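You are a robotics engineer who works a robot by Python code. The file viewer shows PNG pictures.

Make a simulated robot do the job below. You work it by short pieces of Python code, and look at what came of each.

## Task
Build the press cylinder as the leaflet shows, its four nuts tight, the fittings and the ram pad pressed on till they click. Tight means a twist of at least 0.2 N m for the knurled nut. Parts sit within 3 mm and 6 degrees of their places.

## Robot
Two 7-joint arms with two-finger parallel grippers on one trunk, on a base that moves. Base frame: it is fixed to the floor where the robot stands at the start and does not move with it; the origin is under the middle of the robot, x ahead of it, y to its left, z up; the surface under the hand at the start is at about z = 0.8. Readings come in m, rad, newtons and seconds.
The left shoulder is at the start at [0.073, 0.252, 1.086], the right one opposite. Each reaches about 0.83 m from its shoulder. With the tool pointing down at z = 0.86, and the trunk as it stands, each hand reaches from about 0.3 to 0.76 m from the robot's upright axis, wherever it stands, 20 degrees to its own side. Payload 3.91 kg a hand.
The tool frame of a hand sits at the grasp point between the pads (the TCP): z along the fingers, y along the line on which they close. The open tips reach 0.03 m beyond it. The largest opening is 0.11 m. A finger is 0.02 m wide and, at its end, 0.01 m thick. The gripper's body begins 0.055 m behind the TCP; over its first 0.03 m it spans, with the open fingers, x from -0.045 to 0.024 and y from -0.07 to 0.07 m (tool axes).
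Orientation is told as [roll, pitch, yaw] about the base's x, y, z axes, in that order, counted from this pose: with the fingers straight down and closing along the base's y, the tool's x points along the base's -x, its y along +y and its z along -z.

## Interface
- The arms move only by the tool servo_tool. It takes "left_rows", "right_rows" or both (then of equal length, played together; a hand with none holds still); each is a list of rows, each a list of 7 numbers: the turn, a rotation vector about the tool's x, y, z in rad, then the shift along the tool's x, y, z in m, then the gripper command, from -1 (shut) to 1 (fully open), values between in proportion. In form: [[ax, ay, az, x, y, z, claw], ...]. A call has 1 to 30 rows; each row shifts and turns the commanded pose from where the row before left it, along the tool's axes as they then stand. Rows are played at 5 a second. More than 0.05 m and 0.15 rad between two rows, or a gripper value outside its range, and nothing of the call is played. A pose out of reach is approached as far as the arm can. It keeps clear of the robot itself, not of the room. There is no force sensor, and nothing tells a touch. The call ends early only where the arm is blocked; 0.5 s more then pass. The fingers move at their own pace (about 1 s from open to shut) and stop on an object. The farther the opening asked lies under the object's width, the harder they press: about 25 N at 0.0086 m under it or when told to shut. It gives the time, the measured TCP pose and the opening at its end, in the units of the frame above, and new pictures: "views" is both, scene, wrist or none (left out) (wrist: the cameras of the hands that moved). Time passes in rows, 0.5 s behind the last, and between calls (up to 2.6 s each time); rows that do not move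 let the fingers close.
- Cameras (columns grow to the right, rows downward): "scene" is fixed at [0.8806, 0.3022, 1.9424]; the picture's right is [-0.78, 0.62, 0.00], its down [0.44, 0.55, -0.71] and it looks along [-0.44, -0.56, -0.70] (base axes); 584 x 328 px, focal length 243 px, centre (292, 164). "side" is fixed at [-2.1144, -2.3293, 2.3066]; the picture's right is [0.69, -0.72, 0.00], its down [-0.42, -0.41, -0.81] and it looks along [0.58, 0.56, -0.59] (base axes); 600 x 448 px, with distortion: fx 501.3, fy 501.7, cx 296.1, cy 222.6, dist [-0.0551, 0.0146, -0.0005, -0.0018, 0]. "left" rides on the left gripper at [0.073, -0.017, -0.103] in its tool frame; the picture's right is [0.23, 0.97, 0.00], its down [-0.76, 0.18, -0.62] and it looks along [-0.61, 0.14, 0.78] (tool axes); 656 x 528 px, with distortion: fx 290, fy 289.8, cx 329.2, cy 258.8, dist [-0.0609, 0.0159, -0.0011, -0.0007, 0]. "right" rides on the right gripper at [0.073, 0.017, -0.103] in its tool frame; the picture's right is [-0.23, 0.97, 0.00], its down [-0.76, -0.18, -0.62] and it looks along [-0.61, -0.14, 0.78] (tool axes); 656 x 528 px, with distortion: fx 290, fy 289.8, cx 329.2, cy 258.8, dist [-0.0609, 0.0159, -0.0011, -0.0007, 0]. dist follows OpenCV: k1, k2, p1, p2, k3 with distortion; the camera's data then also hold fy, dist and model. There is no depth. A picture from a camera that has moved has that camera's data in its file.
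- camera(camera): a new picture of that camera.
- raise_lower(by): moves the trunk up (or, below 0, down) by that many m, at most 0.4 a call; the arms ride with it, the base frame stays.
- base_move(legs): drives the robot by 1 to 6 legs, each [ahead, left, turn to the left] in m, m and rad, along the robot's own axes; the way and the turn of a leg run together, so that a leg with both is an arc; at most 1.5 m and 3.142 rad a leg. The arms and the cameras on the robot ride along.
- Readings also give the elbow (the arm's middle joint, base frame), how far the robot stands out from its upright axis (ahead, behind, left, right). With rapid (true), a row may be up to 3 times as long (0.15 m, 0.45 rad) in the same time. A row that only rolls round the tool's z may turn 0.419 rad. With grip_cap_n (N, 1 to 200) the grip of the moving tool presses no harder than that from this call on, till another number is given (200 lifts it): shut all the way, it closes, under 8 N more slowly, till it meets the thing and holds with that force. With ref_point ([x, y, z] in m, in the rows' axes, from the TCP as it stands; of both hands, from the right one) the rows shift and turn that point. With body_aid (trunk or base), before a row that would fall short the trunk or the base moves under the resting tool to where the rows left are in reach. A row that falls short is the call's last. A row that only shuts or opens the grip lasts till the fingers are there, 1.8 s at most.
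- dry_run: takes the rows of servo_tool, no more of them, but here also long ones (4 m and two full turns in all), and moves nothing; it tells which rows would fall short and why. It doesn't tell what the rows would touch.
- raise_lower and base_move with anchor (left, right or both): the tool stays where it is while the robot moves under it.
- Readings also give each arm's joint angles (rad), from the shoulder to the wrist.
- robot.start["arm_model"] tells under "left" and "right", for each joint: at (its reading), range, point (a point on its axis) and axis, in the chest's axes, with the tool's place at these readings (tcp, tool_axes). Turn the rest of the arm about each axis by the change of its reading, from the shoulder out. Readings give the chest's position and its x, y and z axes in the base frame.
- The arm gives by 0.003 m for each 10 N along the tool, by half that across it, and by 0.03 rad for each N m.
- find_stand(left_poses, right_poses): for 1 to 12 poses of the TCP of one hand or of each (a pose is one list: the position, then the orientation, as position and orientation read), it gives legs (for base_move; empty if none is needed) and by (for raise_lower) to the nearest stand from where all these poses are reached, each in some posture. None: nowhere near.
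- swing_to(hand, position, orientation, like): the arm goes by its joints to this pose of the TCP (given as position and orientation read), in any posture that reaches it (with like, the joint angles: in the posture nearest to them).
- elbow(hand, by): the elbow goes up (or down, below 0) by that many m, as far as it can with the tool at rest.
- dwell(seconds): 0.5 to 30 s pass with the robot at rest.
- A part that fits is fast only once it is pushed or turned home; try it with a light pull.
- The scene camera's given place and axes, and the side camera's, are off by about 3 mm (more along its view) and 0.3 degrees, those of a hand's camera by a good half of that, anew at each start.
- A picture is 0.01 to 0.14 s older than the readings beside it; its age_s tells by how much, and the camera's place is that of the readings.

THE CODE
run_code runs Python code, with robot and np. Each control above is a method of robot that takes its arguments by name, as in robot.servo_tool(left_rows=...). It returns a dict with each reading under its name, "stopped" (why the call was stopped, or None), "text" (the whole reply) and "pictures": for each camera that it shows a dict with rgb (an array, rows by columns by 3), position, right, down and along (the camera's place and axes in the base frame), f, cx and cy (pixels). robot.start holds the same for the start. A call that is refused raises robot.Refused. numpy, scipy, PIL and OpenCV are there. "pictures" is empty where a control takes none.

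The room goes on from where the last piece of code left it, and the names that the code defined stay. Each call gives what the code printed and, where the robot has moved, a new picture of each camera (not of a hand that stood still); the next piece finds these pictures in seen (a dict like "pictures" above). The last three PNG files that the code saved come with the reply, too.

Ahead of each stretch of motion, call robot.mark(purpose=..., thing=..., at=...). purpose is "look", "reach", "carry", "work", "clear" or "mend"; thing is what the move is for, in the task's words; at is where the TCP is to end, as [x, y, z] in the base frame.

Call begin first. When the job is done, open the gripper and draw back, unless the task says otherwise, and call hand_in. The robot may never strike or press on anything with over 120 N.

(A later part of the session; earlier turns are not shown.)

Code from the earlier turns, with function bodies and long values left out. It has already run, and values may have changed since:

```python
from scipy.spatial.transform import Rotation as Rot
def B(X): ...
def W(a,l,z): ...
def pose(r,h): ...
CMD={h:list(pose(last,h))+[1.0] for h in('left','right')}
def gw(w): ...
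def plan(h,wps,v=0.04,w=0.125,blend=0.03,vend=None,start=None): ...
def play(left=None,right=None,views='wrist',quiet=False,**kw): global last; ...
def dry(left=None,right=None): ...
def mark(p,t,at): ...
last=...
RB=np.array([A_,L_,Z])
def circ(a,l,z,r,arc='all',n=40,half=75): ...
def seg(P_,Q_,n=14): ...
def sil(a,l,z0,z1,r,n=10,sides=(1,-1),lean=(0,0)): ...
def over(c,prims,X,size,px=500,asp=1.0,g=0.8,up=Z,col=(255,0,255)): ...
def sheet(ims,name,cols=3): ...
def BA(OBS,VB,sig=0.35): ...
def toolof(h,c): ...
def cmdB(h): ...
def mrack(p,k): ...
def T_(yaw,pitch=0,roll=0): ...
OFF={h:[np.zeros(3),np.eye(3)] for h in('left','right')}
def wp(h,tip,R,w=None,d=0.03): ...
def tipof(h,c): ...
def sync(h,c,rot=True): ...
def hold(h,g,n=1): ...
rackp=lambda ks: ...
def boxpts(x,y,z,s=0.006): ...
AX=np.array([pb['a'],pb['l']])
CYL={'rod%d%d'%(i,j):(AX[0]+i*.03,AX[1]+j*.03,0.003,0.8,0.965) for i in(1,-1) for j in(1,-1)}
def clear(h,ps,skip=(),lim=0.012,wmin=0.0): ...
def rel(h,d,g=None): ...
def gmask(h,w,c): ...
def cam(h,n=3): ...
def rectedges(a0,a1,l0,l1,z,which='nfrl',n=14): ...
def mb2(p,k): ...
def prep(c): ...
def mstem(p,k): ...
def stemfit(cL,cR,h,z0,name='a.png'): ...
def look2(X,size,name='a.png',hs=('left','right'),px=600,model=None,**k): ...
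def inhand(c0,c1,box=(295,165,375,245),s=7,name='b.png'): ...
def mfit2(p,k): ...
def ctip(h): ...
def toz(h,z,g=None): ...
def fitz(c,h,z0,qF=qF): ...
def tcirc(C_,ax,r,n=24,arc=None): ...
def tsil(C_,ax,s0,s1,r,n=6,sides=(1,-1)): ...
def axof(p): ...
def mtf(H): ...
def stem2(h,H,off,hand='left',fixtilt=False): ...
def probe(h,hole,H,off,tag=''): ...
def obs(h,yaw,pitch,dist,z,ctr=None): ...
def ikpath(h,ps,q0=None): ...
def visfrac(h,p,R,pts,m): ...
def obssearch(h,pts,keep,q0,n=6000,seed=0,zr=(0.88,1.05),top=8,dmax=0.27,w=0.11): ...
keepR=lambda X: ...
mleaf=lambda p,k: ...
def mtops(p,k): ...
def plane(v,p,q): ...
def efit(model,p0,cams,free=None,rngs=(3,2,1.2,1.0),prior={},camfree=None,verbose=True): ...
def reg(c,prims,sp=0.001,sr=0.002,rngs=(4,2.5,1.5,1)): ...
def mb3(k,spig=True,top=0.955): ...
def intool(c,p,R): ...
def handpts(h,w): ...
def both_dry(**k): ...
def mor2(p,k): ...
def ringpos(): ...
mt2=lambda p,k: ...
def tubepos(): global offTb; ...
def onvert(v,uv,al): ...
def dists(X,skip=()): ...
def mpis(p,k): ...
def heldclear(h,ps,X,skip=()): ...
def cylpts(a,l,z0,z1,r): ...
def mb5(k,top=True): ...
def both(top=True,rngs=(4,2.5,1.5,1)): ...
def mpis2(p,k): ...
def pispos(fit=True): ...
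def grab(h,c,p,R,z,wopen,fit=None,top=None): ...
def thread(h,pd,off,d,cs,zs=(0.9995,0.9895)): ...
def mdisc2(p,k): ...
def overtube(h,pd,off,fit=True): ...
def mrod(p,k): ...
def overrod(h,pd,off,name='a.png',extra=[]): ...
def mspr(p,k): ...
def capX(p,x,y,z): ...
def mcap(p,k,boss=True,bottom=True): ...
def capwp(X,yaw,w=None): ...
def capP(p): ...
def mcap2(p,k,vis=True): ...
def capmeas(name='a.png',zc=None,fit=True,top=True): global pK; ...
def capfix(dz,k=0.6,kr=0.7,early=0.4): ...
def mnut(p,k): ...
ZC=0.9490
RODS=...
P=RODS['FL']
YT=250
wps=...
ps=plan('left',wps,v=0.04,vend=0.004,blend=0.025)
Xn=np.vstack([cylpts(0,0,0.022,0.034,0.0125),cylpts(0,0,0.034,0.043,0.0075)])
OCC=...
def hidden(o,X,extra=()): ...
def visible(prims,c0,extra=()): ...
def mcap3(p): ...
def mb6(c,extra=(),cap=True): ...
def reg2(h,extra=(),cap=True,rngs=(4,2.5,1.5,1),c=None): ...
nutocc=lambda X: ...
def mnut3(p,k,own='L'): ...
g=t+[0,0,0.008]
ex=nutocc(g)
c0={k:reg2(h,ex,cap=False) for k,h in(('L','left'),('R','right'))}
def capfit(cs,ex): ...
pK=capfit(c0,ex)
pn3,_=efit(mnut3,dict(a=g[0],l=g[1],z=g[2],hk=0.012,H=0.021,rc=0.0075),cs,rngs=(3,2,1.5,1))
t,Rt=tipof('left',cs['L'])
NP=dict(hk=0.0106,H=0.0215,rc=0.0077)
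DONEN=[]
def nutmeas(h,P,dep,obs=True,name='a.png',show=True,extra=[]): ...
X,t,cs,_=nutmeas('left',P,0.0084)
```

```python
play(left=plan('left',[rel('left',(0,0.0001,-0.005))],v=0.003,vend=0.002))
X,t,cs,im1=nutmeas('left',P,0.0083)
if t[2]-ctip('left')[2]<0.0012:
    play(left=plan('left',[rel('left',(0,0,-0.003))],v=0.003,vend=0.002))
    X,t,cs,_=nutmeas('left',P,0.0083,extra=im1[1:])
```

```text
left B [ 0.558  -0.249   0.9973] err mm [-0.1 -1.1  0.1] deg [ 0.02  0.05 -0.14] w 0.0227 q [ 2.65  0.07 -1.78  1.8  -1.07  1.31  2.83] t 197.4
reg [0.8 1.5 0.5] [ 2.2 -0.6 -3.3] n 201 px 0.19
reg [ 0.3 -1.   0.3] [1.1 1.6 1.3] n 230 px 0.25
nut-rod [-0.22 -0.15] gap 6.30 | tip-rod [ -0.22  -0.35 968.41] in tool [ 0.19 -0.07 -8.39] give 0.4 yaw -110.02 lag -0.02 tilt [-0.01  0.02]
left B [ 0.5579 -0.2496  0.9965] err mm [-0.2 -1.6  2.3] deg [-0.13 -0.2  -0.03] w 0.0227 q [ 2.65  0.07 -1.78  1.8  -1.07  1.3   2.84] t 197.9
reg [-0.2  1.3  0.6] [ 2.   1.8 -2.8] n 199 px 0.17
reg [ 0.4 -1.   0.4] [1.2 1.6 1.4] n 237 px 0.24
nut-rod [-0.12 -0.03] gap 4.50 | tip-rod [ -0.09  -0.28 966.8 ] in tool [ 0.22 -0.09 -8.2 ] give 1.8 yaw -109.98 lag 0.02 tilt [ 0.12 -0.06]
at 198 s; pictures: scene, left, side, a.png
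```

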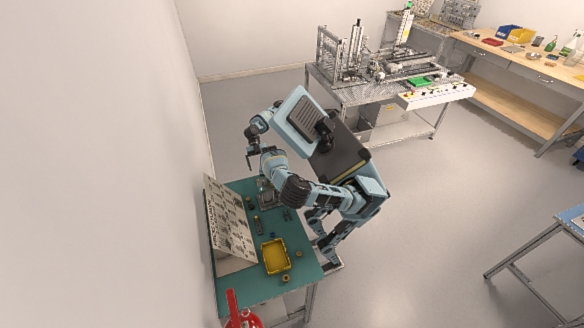

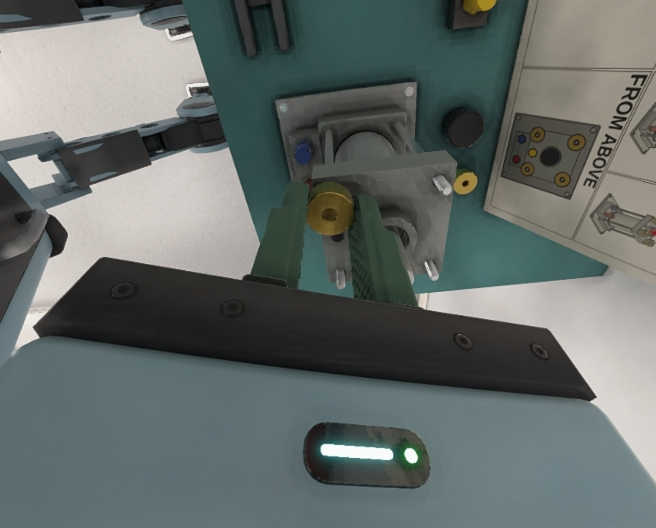

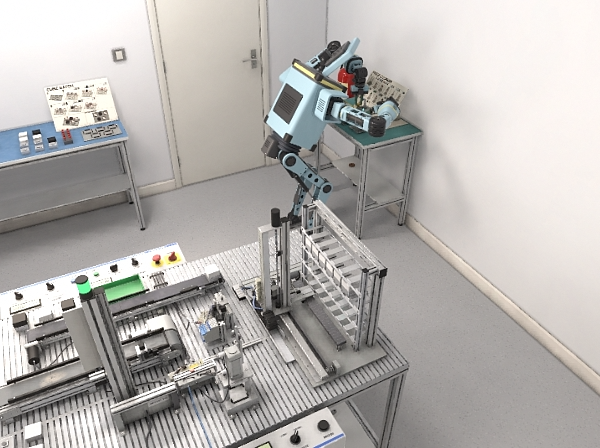

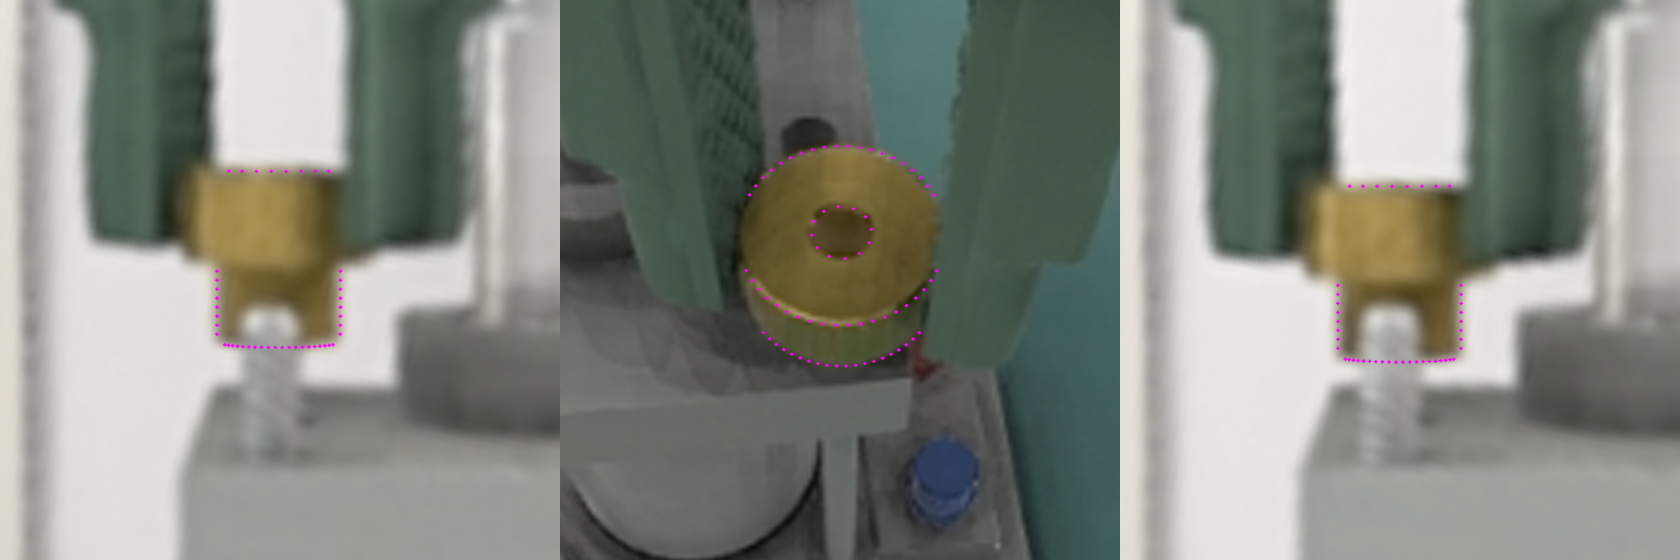

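```python
def twist(h,deg,dz=0.0,g=None,w=0.4,dxy=(0,0),start=None,ease=True):
    """rows that roll about the tool's axis; deg>0 is clockwise from above"""
    p,R,g0=start or CMD[h];T=np.radians(abs(deg));n=1
    while True:
        sp=np.minimum(w,np.minimum(0.2*(1+np.arange(n)),0.2*(1+np.arange(n))[::-1])) if ease else np.full(n,w)
        if sp.sum()>=T-1e-9:break
        n+=1
    u=np.cumsum(sp)/sp.sum();d=RB.T@np.array([dxy[0],dxy[1],dz])
    return [[p+d*s,R@Rot.from_rotvec([0,0,np.sign(deg)*T*s]).as_matrix(),g0 if g is None else g] for s in u]
ps=twist('left',320,-0.001,w=0.33)
print(len(ps),ikpath('left',ps));clear('left',ps,skip=('capIn','rod-11'),wmin=0.023);dry(left=ps)
mark('work','knurled nut',W(*P,0.966+0.03))
try:
    play(left=ps)
    X,t,cs,_=nutmeas('left',P,0.0083)
except robot.Refused as e: print('refused',e)
```

```text
18 (array([ 2.19,  0.07, -1.36,  1.81, -1.44,  1.76, -2.6 ]), np.float64(0.0001))
near: {'fing-pisIn': 6.0, 'fing-bossIn': 3.6, 'fing-pisTop': 9.0}
dry 18 every row is in reach
left B [ 0.5579 -0.2488  0.9946] err mm [-0.2 -0.8  1.4] deg [-0.52 -0.07 -0.27] w 0.0226 q [ 2.18  0.07 -1.36  1.81 -1.44  1.75 -2.6 ] t 201.9
reg [0.6 0.6 0.8] [2.1 2.4 0.9] n 180 px 0.18
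reg [ 0.3 -1.   0. ] [2.  1.6 1.1] n 231 px 0.25
nut-rod [-0.05 -0.07] gap 3.77 | tip-rod [  0.19  -0.5  965.36] in tool [ 0.44 -0.09 -8.91] give 1.4 yaw -69.96 lag 0.04 tilt [ 0.08 -0.33]
at 202 s; pictures: scene, left, side, a.png
```

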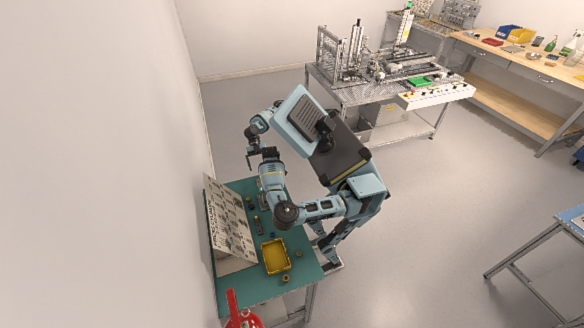

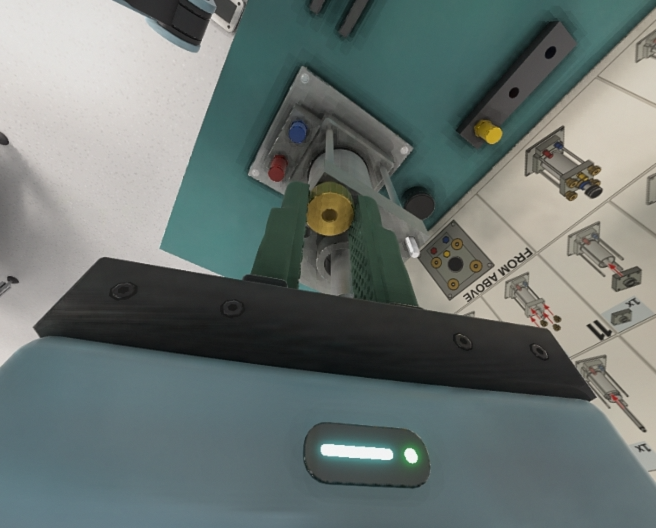

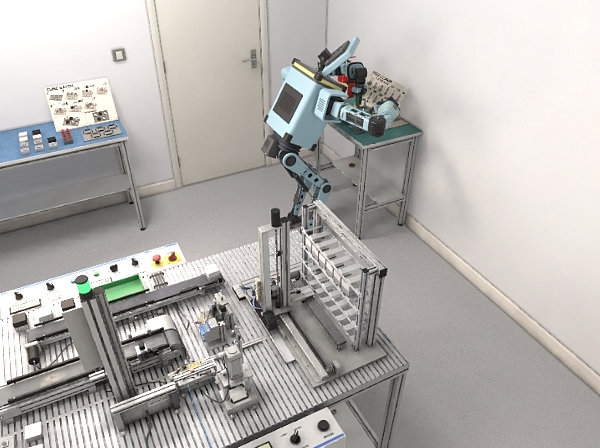

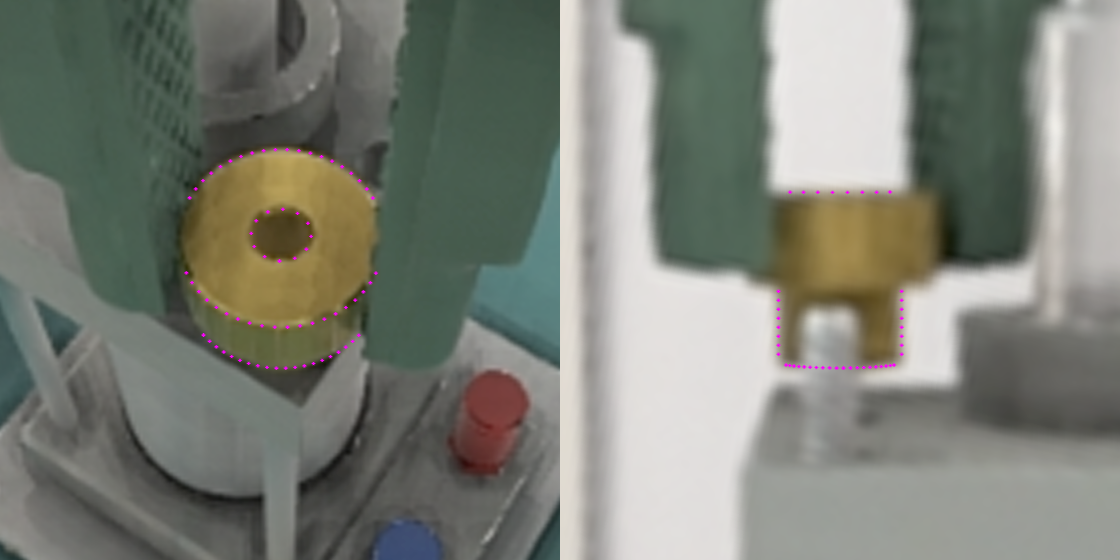

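```python
def restroke(h,ztip,back=320,fwd=320,dz=-0.0009,dxy=(0,0),wo=0.0295,**kw):
    o=[CMD[h][0],CMD[h][1],gw(wo)]
    b=twist(h,-back,ztip-ctip(h)[2],start=o,w=0.41,dxy=dxy)
    c=[b[-1][0],b[-1][1],-1.0]
    play(**{h:[o]+b+[c]},views='none',quiet=True)
    if last['stopped']: return last
    print('regrip w',last[h+'_grip_width'],'q',np.round(last[h+'_joint angles'],2),'err',np.round(B(pose(last,h)[0]-CMD[h][0])*1e3,1))
    return play(**{h:twist(h,fwd,dz,w=0.41)},**kw) if fwd else last
restroke('left',0.9645)
X,t,cs,_=nutmeas('left',P,0.0098)
```

```text
regrip w 0.0228 q [ 2.58  0.08 -1.74  1.81 -1.13  1.34  2.87] err [-0.5  0.8  0.3]
left B [ 0.5582 -0.2483  0.9918] err mm [ 0.1 -0.4 -1. ] deg [-0.11  0.14 -0.04] w 0.0228 q [ 2.16  0.07 -1.35  1.81 -1.46  1.77 -2.6 ] t 209.7
reg [1.6 0.2 1.3] [ 0.7  1.4 -0.8] n 185 px 0.20
reg [ 0.1 -1.2  0.1] [1.9 1.5 0.9] n 228 px 0.24
nut-rod [-0.11  0.11] gap 3.13 | tip-rod [ -0.2    0.6  962.67] in tool [ -0.51  -0.12 -10.96] give -0.9 yaw -69.85 lag 0.15 tilt [-0.13 -0.15]
at 210 s; pictures: scene, side, a.png
```

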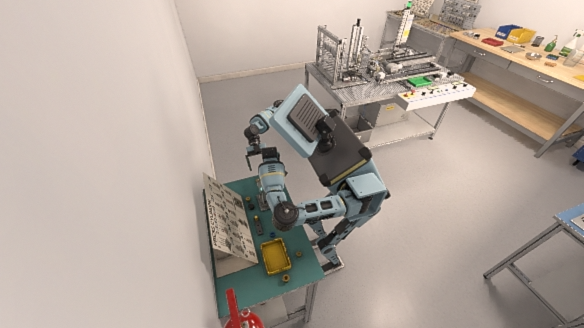

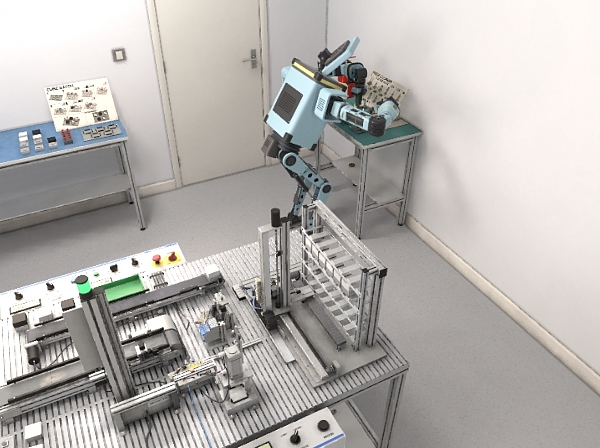

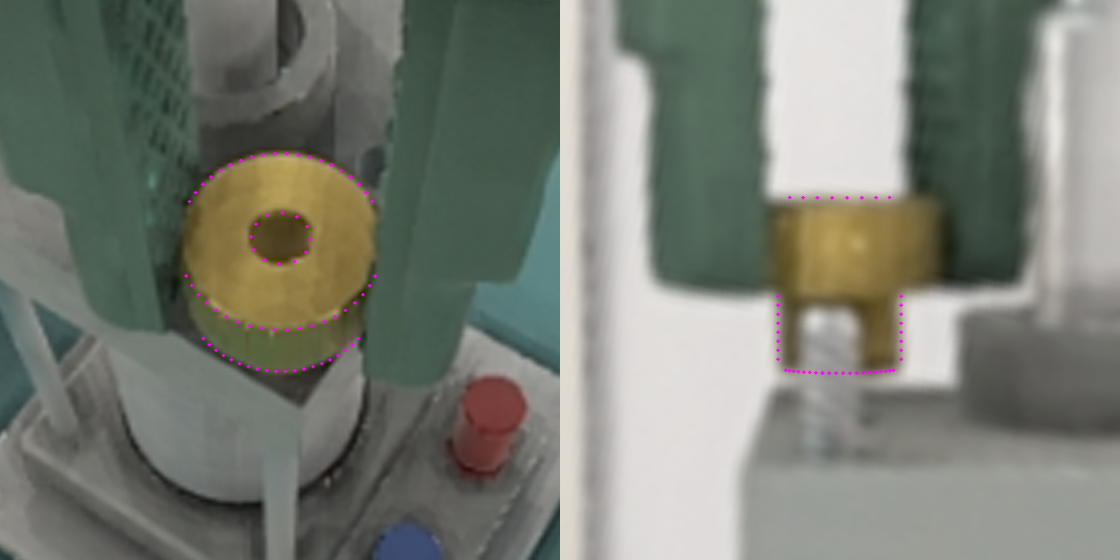

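```python
restroke('left',0.9652,dz=-0.0008)
X,t,cs,im1=nutmeas('left',P,0.009)
restroke('left',0.9650,dz=-0.0008)
X,t,cs,_=nutmeas('left',P,0.0085,extra=im1[1:])
```

```text
regrip w 0.0228 q [ 2.69  0.06 -1.85  1.81 -1.03  1.24  2.81] err [ 0.6  0.  -0.8]
left B [ 0.5582 -0.2481  0.9928] err mm [ 0.1 -0.1 -0.8] deg [-0.05 -0.02 -0.15] w 0.0228 q [ 2.2   0.08 -1.39  1.81 -1.43  1.73 -2.61] t 217.9
reg [0.2 1.4 1.2] [ 2.   2.9 -0.4] n 182 px 0.19
reg [ 0.1 -1.6 -0.5] [0.1 1.  1.8] n 238 px 0.26
nut-rod [-0.05  0.02] gap 2.38 | tip-rod [  0.08   0.19 962.79] in tool [ -0.11  -0.18 -10.09] give -1.6 yaw -70.01 lag -0.01 tilt [-0.02 -0.  ]
regrip w 0.0225 q [ 2.68  0.06 -1.84  1.81 -1.04  1.25  2.82] err [-0.8 -0.2 -3.1]
left B [ 0.557  -0.2478  0.9906] err mm [-1.   0.2 -2.8] deg [-0.14 -0.11  0.19] w 0.0225 q [ 2.21  0.08 -1.4   1.81 -1.42  1.72 -2.6 ] t 225.7
reg [0.6 0.9 0.9] [ 1.   1.8 -0.3] n 185 px 0.21
reg [ 0.1 -1.6 -0.1] [-0.1  0.4  1.2] n 233 px 0.27
nut-rod [-0.04 -0.13] gap 1.48 | tip-rod [  0.07  -0.06 961.25] in tool [ -0.02  -0.14 -10.73] give -3.0 yaw -69.68 lag 0.32 tilt [-0.09 -0.03]
at 226 s; pictures: scene, side, a.png
```

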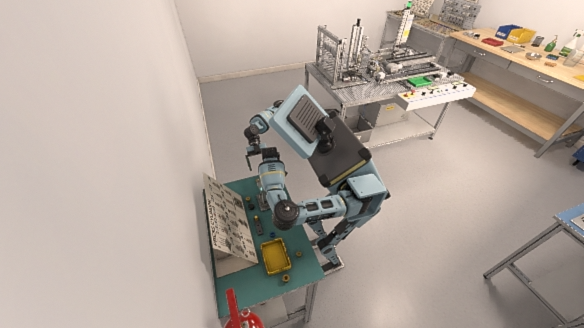

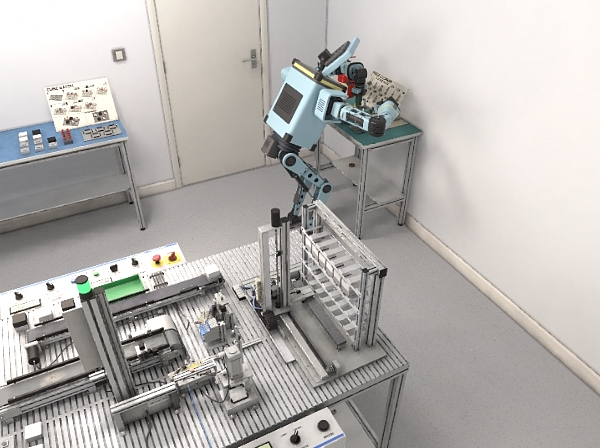

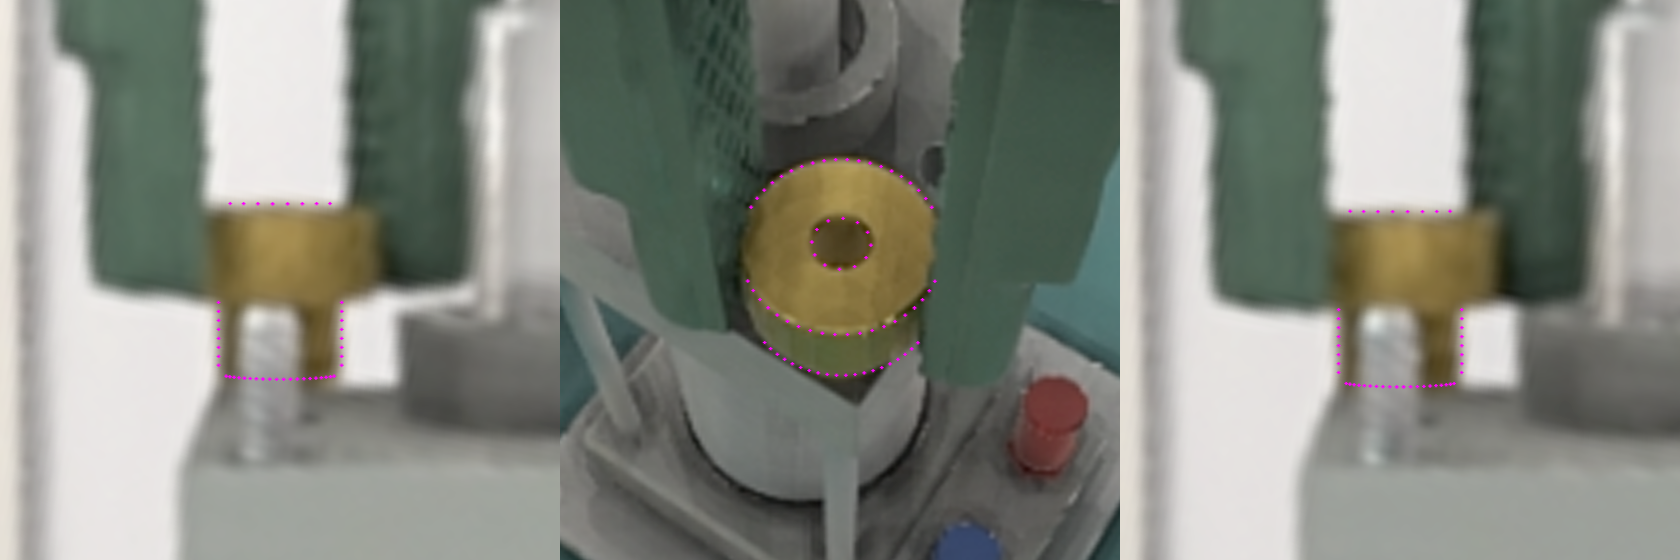

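```python
def restroke(h,ztip,back=320,fwd=320,dz=-0.0009,dxy=(0,0),wo=0.0295,**kw):
    o=[CMD[h][0],CMD[h][1],gw(wo)]
    b=twist(h,-back,ztip-ctip(h)[2],start=o,w=0.41,dxy=dxy)
    play(**{h:[o]+b},views='none',quiet=True)
    if last['stopped']: return last
    e0=B(pose(last,h)[0]-CMD[h][0])
    play(**{h:hold(h,-1.0)},views='none',quiet=True)
    print('regrip w',last[h+'_grip_width'],'q',np.round(last[h+'_joint angles'],2),'err',np.round(e0*1e3,1),np.round(B(pose(last,h)[0]-CMD[h][0])*1e3,1))
    return play(**{h:twist(h,fwd,dz,w=0.41)},**kw) if fwd else last
restroke('left',0.9660,dz=-0.0009)
X,t,cs,_=nutmeas('left',P,0.008)
q=capfit(cs,nutocc(X))
```

```text
regrip w 0.0228 q [ 2.67  0.06 -1.83  1.81 -1.05  1.25  2.82] err [-1.5 -0.8 -2. ] [-0.5 -0.1 -2.6]
left B [ 0.5586 -0.2501  0.9921] err mm [ 0.6 -2.1 -2.2] deg [-0.26 -0.28  0.14] w 0.0231 q [ 2.19  0.08 -1.39  1.81 -1.44  1.73 -2.6 ] t 233.5
reg [1.3 1.4 1.1] [2.6 3.1 0.6] n 177 px 0.26
reg [ 0.4 -0.1 -1.9] [2.3 2.  1.9] n 203 px 0.41
nut-rod [ 0.39 -0.68] gap -0.24 | tip-rod [  0.63  -1.02 963.  ] in tool [ 0.38 -0.11 -7.26] give -2.1 yaw -69.80 lag 0.20 tilt [ 0.06 -0.15]
cap [ -0.19  -0.34 949.09] rot [1.37 1.3  0.08]
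at 233 s; pictures: scene, side, a.png
```

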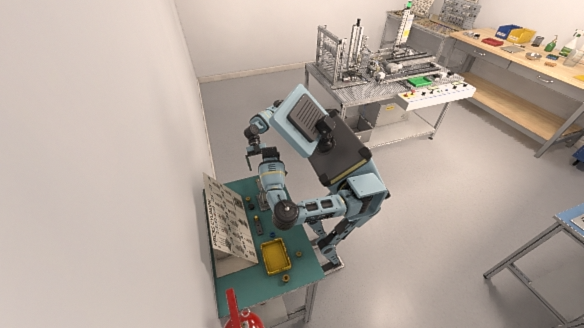

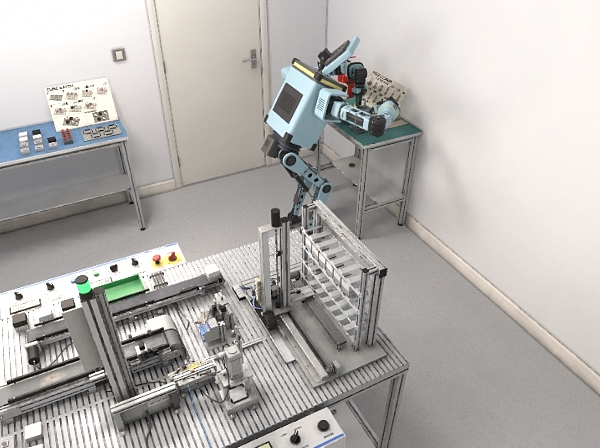

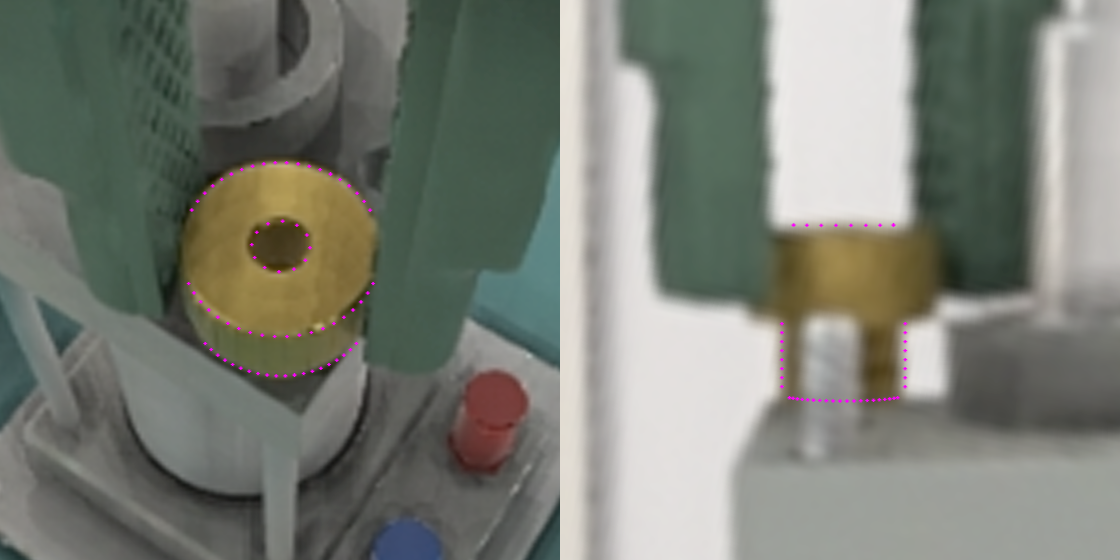

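```python
pK0=dict(pK)
def capfit(cs,ex,p0=None):
    VM={};p0=p0 or pK
    for k,c in cs.items():
        X=np.vstack([p(c)[0] for p in mcap3(pK0)]);VM[k]=~hidden(c['position'],X,ex)
    def m(p,k):
        pr=mcap3(p)
        return [lambda c:(np.vstack([f(c)[0] for f in pr])[VM[k]],np.vstack([f(c)[1] for f in pr])[VM[k]])]
    q,_=efit(m,p0,cs,rngs=(3,2,1.5,1),prior=dict(rx=2e-3,ry=2e-3,rz=5e-4),verbose=False)
    C_,R=capP(q);n=R[:,2]
    print('cap',np.round([(q['a']-AX[0])*1e3,(q['l']-AX[1])*1e3,q['z']*1e3],2),'normal deg',np.round(np.degrees(n[:2]),2),'rz %.2f'%np.degrees(q['rz']*20),'z at rods',{k:round(float(1e3*(C_[2]-(n[:2]@(v-C_[:2]))/n[2])),2) for k,v in RODS.items()});return q,m
def nutmeas(h,P,dep,obs=True,name='a.png',show=True,extra=[],capv=False):
    global pK
    K=h[0].upper();o='right' if h=='left' else 'left'
    g=np.r_[P,ctip(h)[2]+dep];ex=nutocc(g)+DONEN
    cs={K:reg2(h,ex,cap=False)}
    if obs: cs[o[0].upper()]=reg2(o,ex,cap=False)
    t,Rt=tipof(h,cs[K]);g=t-Rt[:,2]*dep;m=lambda p,k:mnut3(p,k,K)
    q,_=efit(m,dict(NP,a=g[0],l=g[1],z=g[2]),cs,free=['a','l','z'],rngs=(3,2,1.5,1),prior=dict(z=0.002),verbose=False)
    X=np.array([q[k] for k in 'alz']);yaw=np.degrees(np.arctan2(-Rt[1,0],-Rt[0,0]));Rc=cmdB(h)[1];yc=np.degrees(np.arctan2(-Rc[1,0],-Rc[0,0]))
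    print('nut-rod',np.round((X[:2]-P)*1e3,2),'gap %.2f'%((X[2]-NP['H']-ZC)*1e3),'| tip-rod',np.round((t-np.r_[P,0])*1e3,2),'in tool',np.round(Rt.T@(X-t)*1e3,2),'give %.1f'%((t[2]-ctip(h)[2])*1e3),'yaw %.2f lag %.2f'%(yaw,(yaw-yc+180)%360-180),'tilt',np.round(np.degrees(Rt[:2,2]),2))
    pK,mc=capfit(cs,ex)
    ims=[over(cs[k],m(q,k)+mc(pK,k),(AX[0],AX[1],0.952) if capv else (P[0],P[1],0.963),0.13 if capv else 0.07,800 if capv else 560) for k in cs]
    if show: sheet(extra+ims,name,3)
    return X,t,cs,ims
X,t,cs,_=nutmeas('left',P,0.008,capv=True)
print('before:',np.round(np.degrees(capP(pK0)[1][:2,2]),2))
```

```text
reg [0.6 1.8 0.8] [1.5 0.6 0.7] n 134 px 0.22
reg [-0.1 -1.3  0. ] [-0.7 -0.1  1.1] n 116 px 0.23
nut-rod [-0.13 -0.13] gap 0.36 | tip-rod [  0.24  -0.84 962.84] in tool [ 0.76 -0.09 -8.02] give -2.3 yaw -69.80 lag 0.20 tilt [ 0.2  -0.21]
cap [ -0.74   0.15 949.95] normal deg [-1.7   1.61] rz 0.13 z at rods {'FL': 948.24, 'BL': 950.02, 'FR': 949.93, 'BR': 951.71}
before: [0.31 0.34]
at 233 s; pictures: a.png
```

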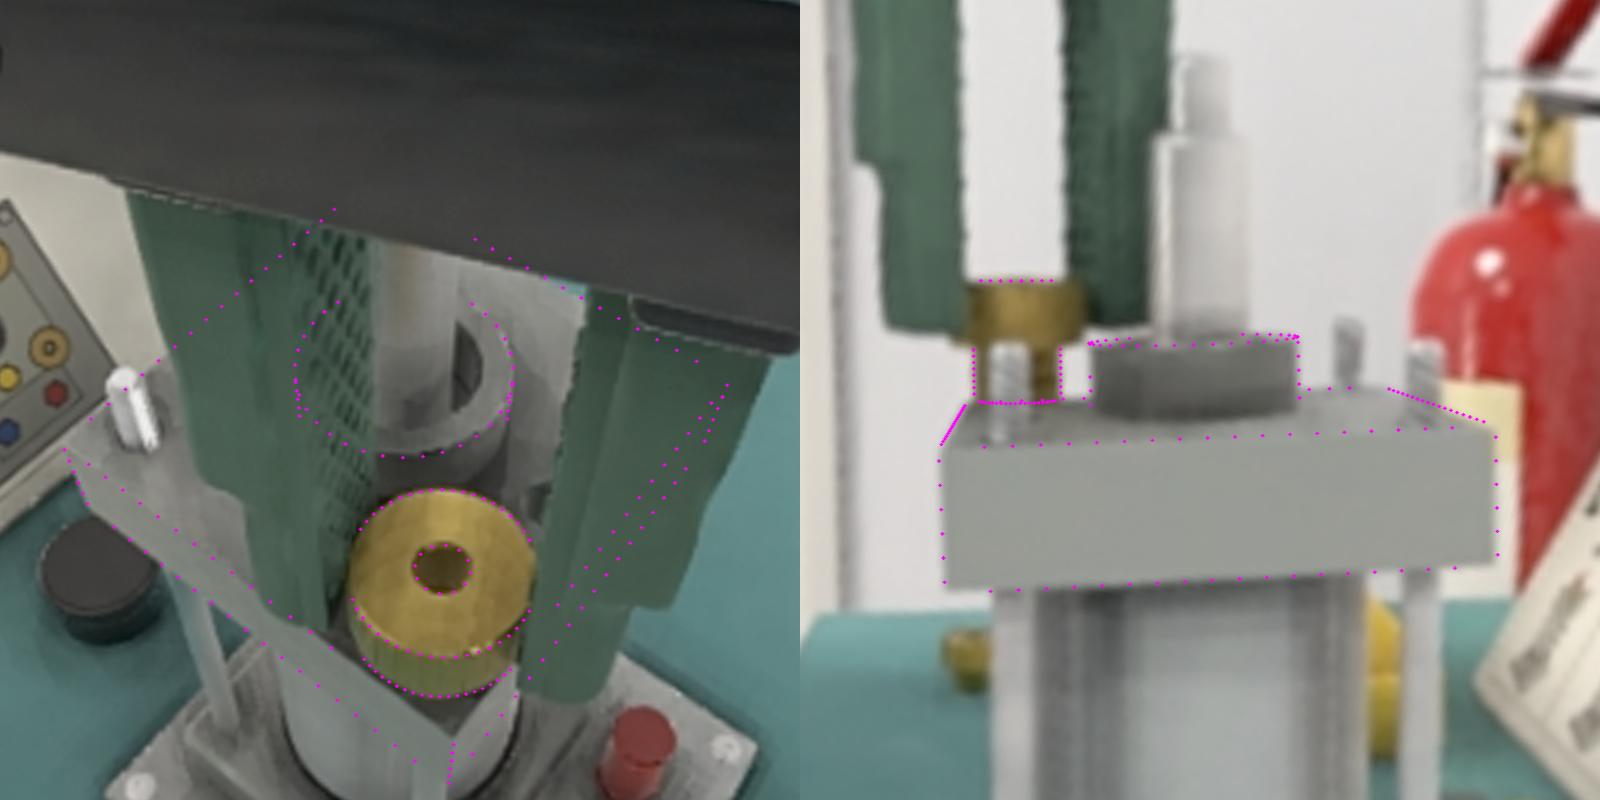

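```python
mark('mend','knurled nut',W(*P,0.9635+0.03))
play(left=twist('left',-140,-0.0003,w=0.35))
X,t,cs,_=nutmeas('left',P,0.008,capv=True)
```

```text
left B [ 0.5586 -0.2487  0.9928] err mm [ 0.5 -0.7 -1.2] deg [-0.02 -0.23  0.05] w 0.023 q [ 2.36  0.09 -1.52  1.81 -1.32  1.59 -0.19] t 235.4
reg [-0.4  0.3  0.2] [-1.2 -2.1 -2.5] n 129 px 0.25
reg [ 1.  -0.3 -1.8] [-2.3 -0.5  1.4] n 113 px 0.28
nut-rod [-0.09  0.31] gap 0.05 | tip-rod [  0.06   0.45 963.52] in tool [ 0.16  0.05 -7.03] give -1.3 yaw 69.94 lag -0.06 tilt [ 0.35 -0.01]
cap [  0.2   -0.15 949.11] normal deg [-0.47  0.35] rz -0.13 z at rods {'FL': 948.68, 'BL': 949.17, 'FR': 949.05, 'BR': 949.54}
at 235 s; pictures: scene, left, side, a.png
```

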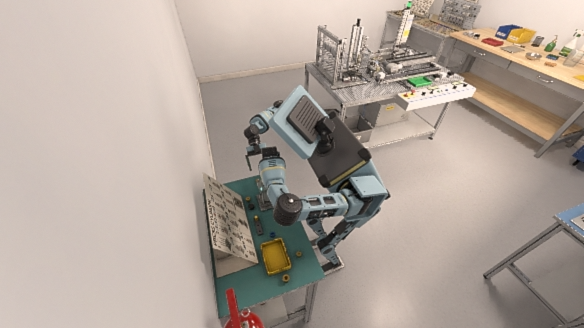

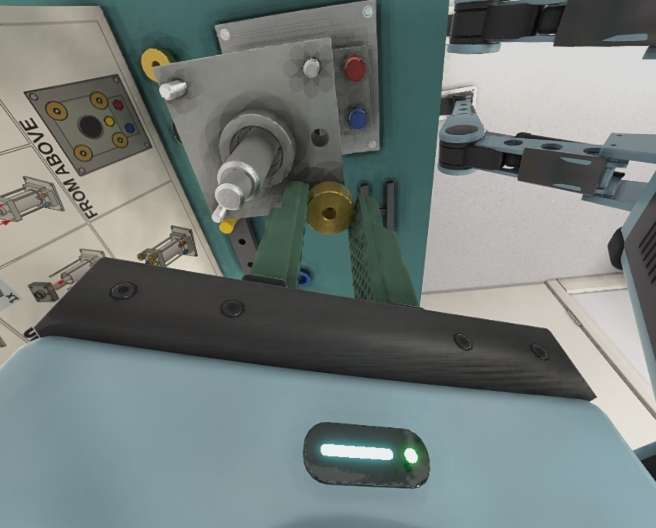

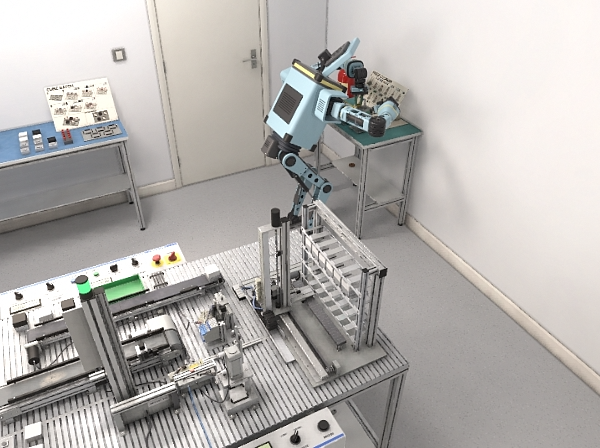

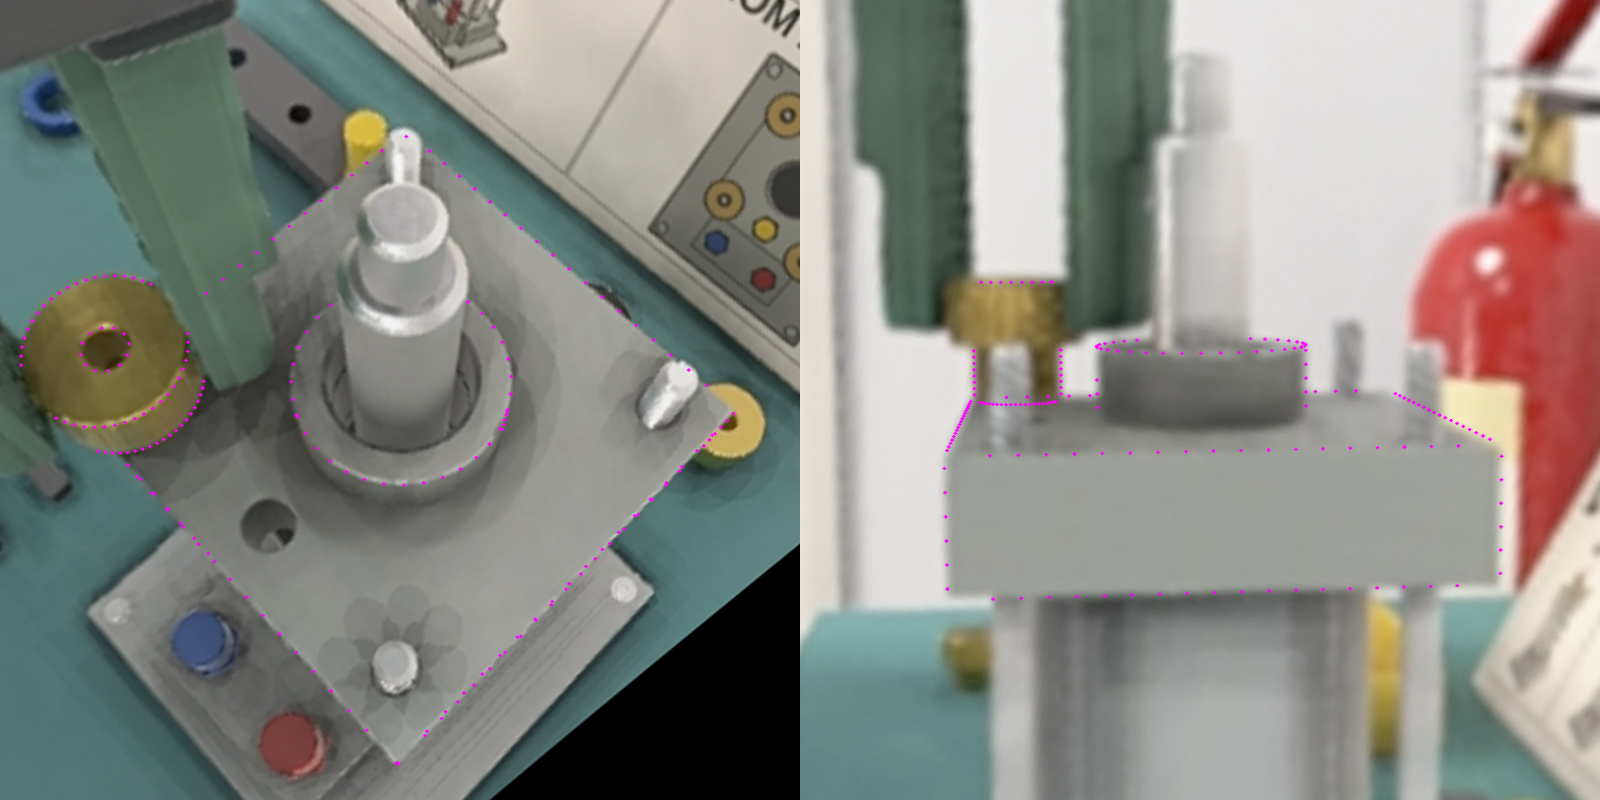

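```python
play(left=twist('left',-60,0.0,w=0.35))
X,t,cs,_=nutmeas('left',P,0.0075,capv=True)
```

```text
left B [ 0.5576 -0.2479  0.9916] err mm [-0.5  0.1 -2.4] deg [-0.21 -0.1   0.15] w 0.023 q [ 2.44  0.1  -1.6   1.81 -1.25  1.5   0.83] t 236.5
reg [1.3 0.5 0. ] [ 0.1 -0.8  0. ] n 16 px 0.30
reg [ 0.5  0.4 -1.5] [-0.8  0.8  3.2] n 117 px 0.28
nut-rod [-0.24  0.47] gap -2.22 | tip-rod [ -0.05   0.54 961.47] in tool [-0.06  0.18 -6.81] give -3.3 yaw 130.35 lag 0.35 tilt [ 0.1  -0.04]
cap [  0.55   0.06 949.08] normal deg [0.58 0.46] rz -0.22 z at rods {'FL': 949.15, 'BL': 948.54, 'FR': 949.63, 'BR': 949.02}
at 236 s; pictures: scene, left, side, a.png
```

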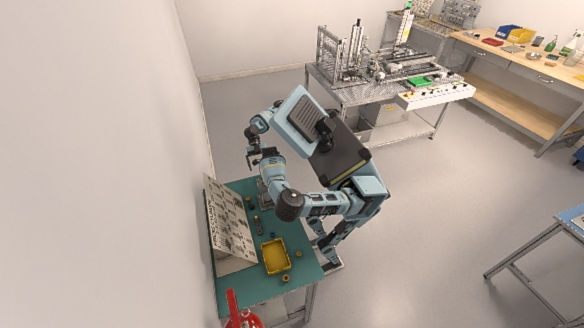

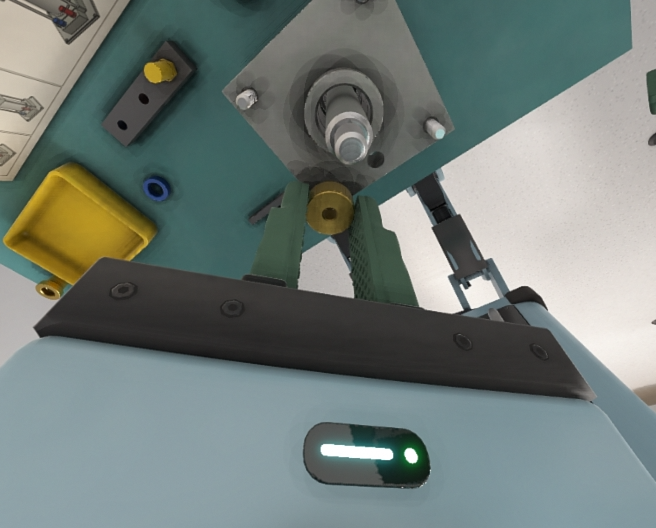

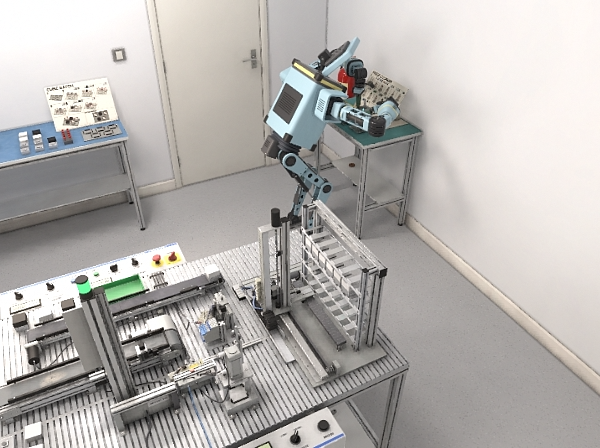

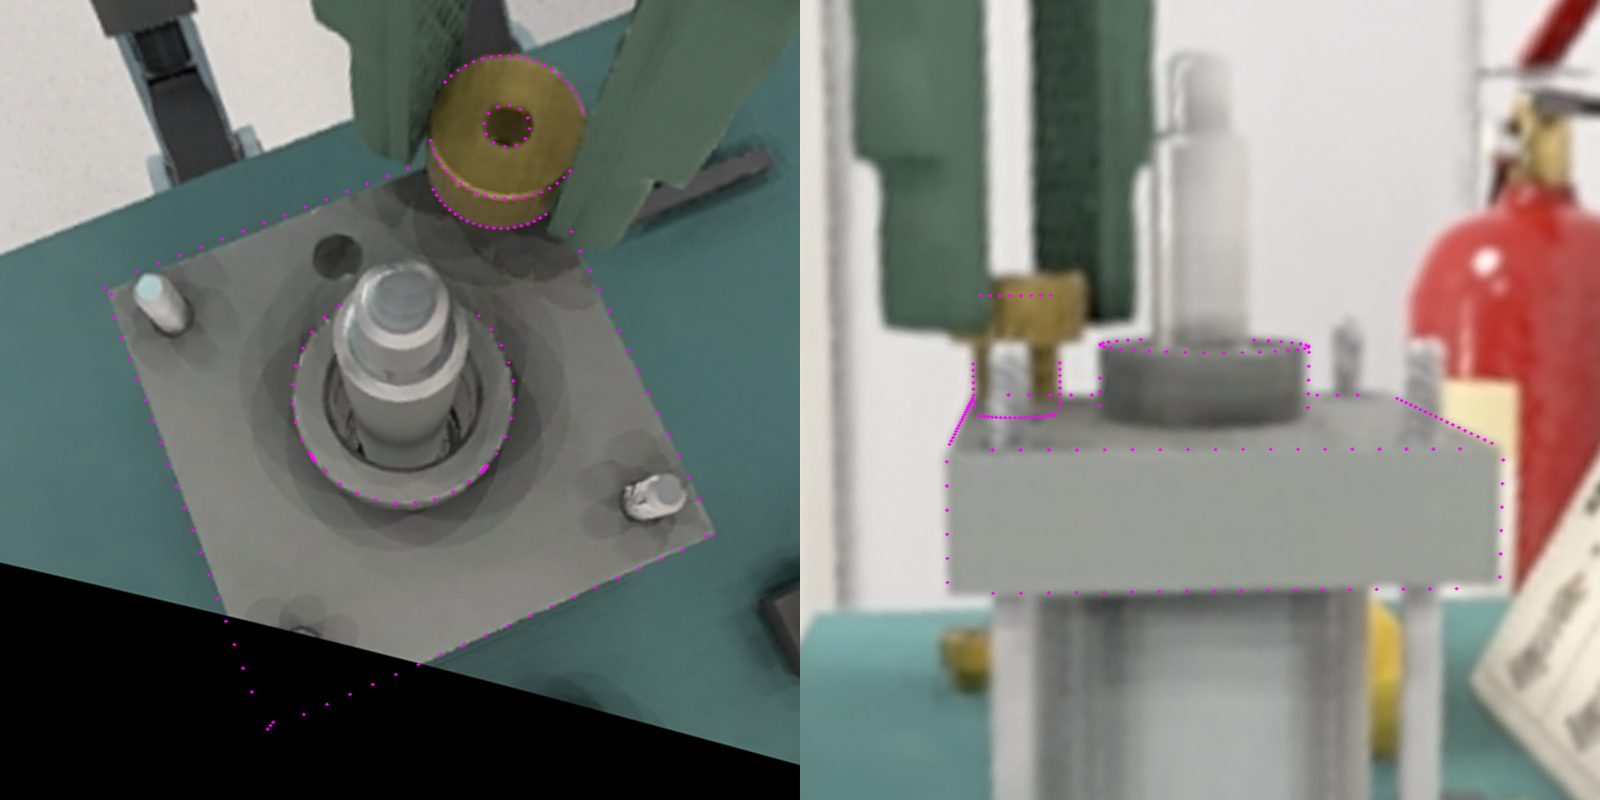

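```python
DONEN+=nutocc(np.r_[RODS['FL'],0.9713]);CYL['nFL']=(*RODS['FL'],0.0125,0.949,0.9715)
pK=dict(pK0,a=AX[0]+0.0003,l=AX[1]-0.0002,rx=0,ry=0,rz=0)
oL=[CMD['left'][0],CMD['left'][1],gw(0.030)]
upL=[oL]+plan('left',[rel('left',(0,0,0.028),gw(0.031))],v=0.02,vend=0.02,start=oL)
a2,l2=CYL['nL2'][:2];a3,l3=CYL['nRN'][:2];YL2=215;YR1=195
psL=plan('left',[wp('left',(0.545,-0.17,1.0),T_(145),0.036),wp('left',(a2,0.02,0.93),T_(195),0.04),wp('left',(a2,l2,0.875),T_(YL2)),wp('left',(a2,l2,0.842),T_(YL2))],v=0.04,start=upL[-1])
OFF['right']=[np.zeros(3),np.eye(3)]
psR=plan('right',[wp('right',(0.595,-0.43,0.94),T_(110,25),0.07),wp('right',(a3,l3-0.008,0.885),T_(160,5),0.045),wp('right',(a3,l3,0.842),T_(YR1),0.04)],v=0.04,w=0.135)
print(len(psL),len(psR))
clear('left',upL+psL,skip=('capIn','nFL','rod-11'),wmin=0.03);clear('right',psR);dry(left=upL+psL,right=psR)
print(ikpath('left',upL+psL),ikpath('right',psR))
PB=RODS['BR']
ps2=plan('right',[wp('right',(a3,l3,0.812),T_(YR1)),wp('right',(a3+0.003,l3+0.005,0.92),T_(215)),wp('right',(0.615,-0.36,0.998),T_(240)),wp('right',(*PB,0.995),T_(250)),wp('right',(*PB,0.965),T_(250))],start=psR[-1])
clear('right',psR+ps2,skip=('nRN',),wmin=0.024);print(ikpath('right',psR+ps2));dry(right=psR+ps2)
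tw=twist('right',320,start=ps2[-1]);print(ikpath('right',psR+ps2+tw))
```

```text
15 19
near: {}
near: {}
dry 19 every row is in reach
(array([ 2.5 ,  1.17, -2.12,  2.41, -1.6 ,  1.34,  1.83]), np.float64(0.0044)) (array([ 1.94,  0.97, -1.46,  2.15,  1.48, -1.6 , -2.24]), np.float64(0.0002))
near: {'fing-pisIn': 0.6, 'fing-bossIn': 4.0, 'fing-pisTop': 3.6}
(array([ 2.05,  0.53, -1.2 ,  1.98,  1.66, -1.91, -2.9 ]), np.float64(0.0057))
dry 31 right hand would fall short: row 28, 30 (row 28: the arm would meet the other arm; short by 0.008 m and 0.017 rad; the last pose is in reach with the trunk moved by 0.1 m; with body_aid the robot looks for a place from which the rows are in reach)
(array([ 2.25,  0.58, -1.44,  1.97,  1.77, -1.72,  2.63]), np.float64(0.0057))
at 236 s; pictures: scene, side
```

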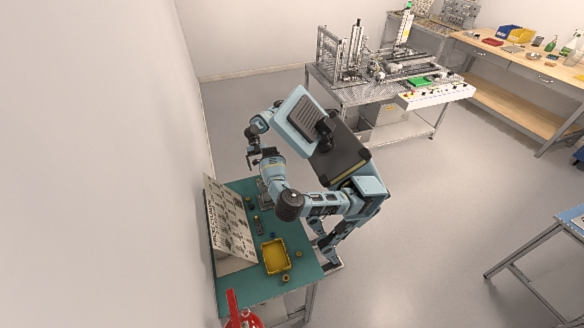

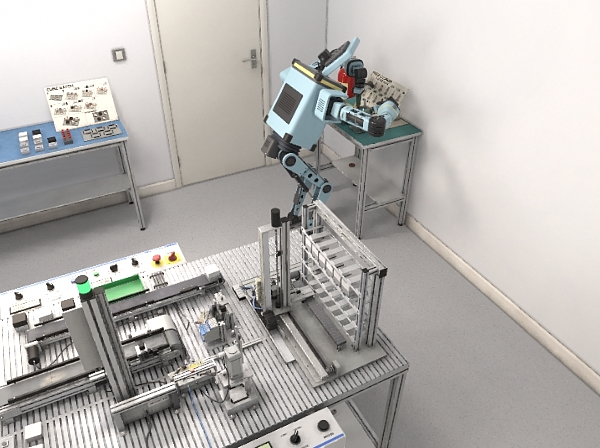

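```python
mark('clear','knurled nut',W(*RODS['FL'],1.02))
play(left=upL,views='none',quiet=True)
mark('reach','knurled nut',W(a3,l3,0.8415))
play(left=psL,right=psR)
cL=cam('left');cR=cam('right')
pNL,_=efit(mnut,dict(a=a2,l=l2,z=0.8215,ro=0.012,ri=0.0035),{'L':cL},free=['a','l'],rngs=(8,5,3,2,1))
pNR,_=efit(mnut,dict(a=a3,l=l3,z=0.8215,ro=0.012,ri=0.0035),{'R':cR},free=['a','l'],rngs=(8,5,3,2,1))
sheet([over(c,mnut(p,'L'),(p['a'],p['l'],0.815),0.06,600) for c,p in((cL,pNL),(cR,pNR))],'a.png',2)
print(tipof('left',cL)[0],tipof('right',cR)[0])
```

```text
left B [0.5334 0.0863 0.8674] err mm [ 1.6 -0.2 -3.8] deg [-0.23  0.12  0.08] w 0.0394 q [ 2.36  1.2  -1.97  2.42 -1.63  1.39  1.83] t 242.2
right B [ 0.6061 -0.4312  0.8718] err mm [-0.3  0.4 -0.2] deg [-0.01  0.06  0.19] w 0.0407 q [ 1.93  0.97 -1.45  2.15  1.48 -1.6  -2.24] t 242.2
a=534.66(0.05) l=85.85(0.05) | med px 0.22
a=604.32(0.05) l=-432.53(0.06) | med px 0.18
[0.5342 0.0857 0.8377] [ 0.6036 -0.4316  0.8417]
at 242 s; pictures: scene, right, left, side, a.png
```

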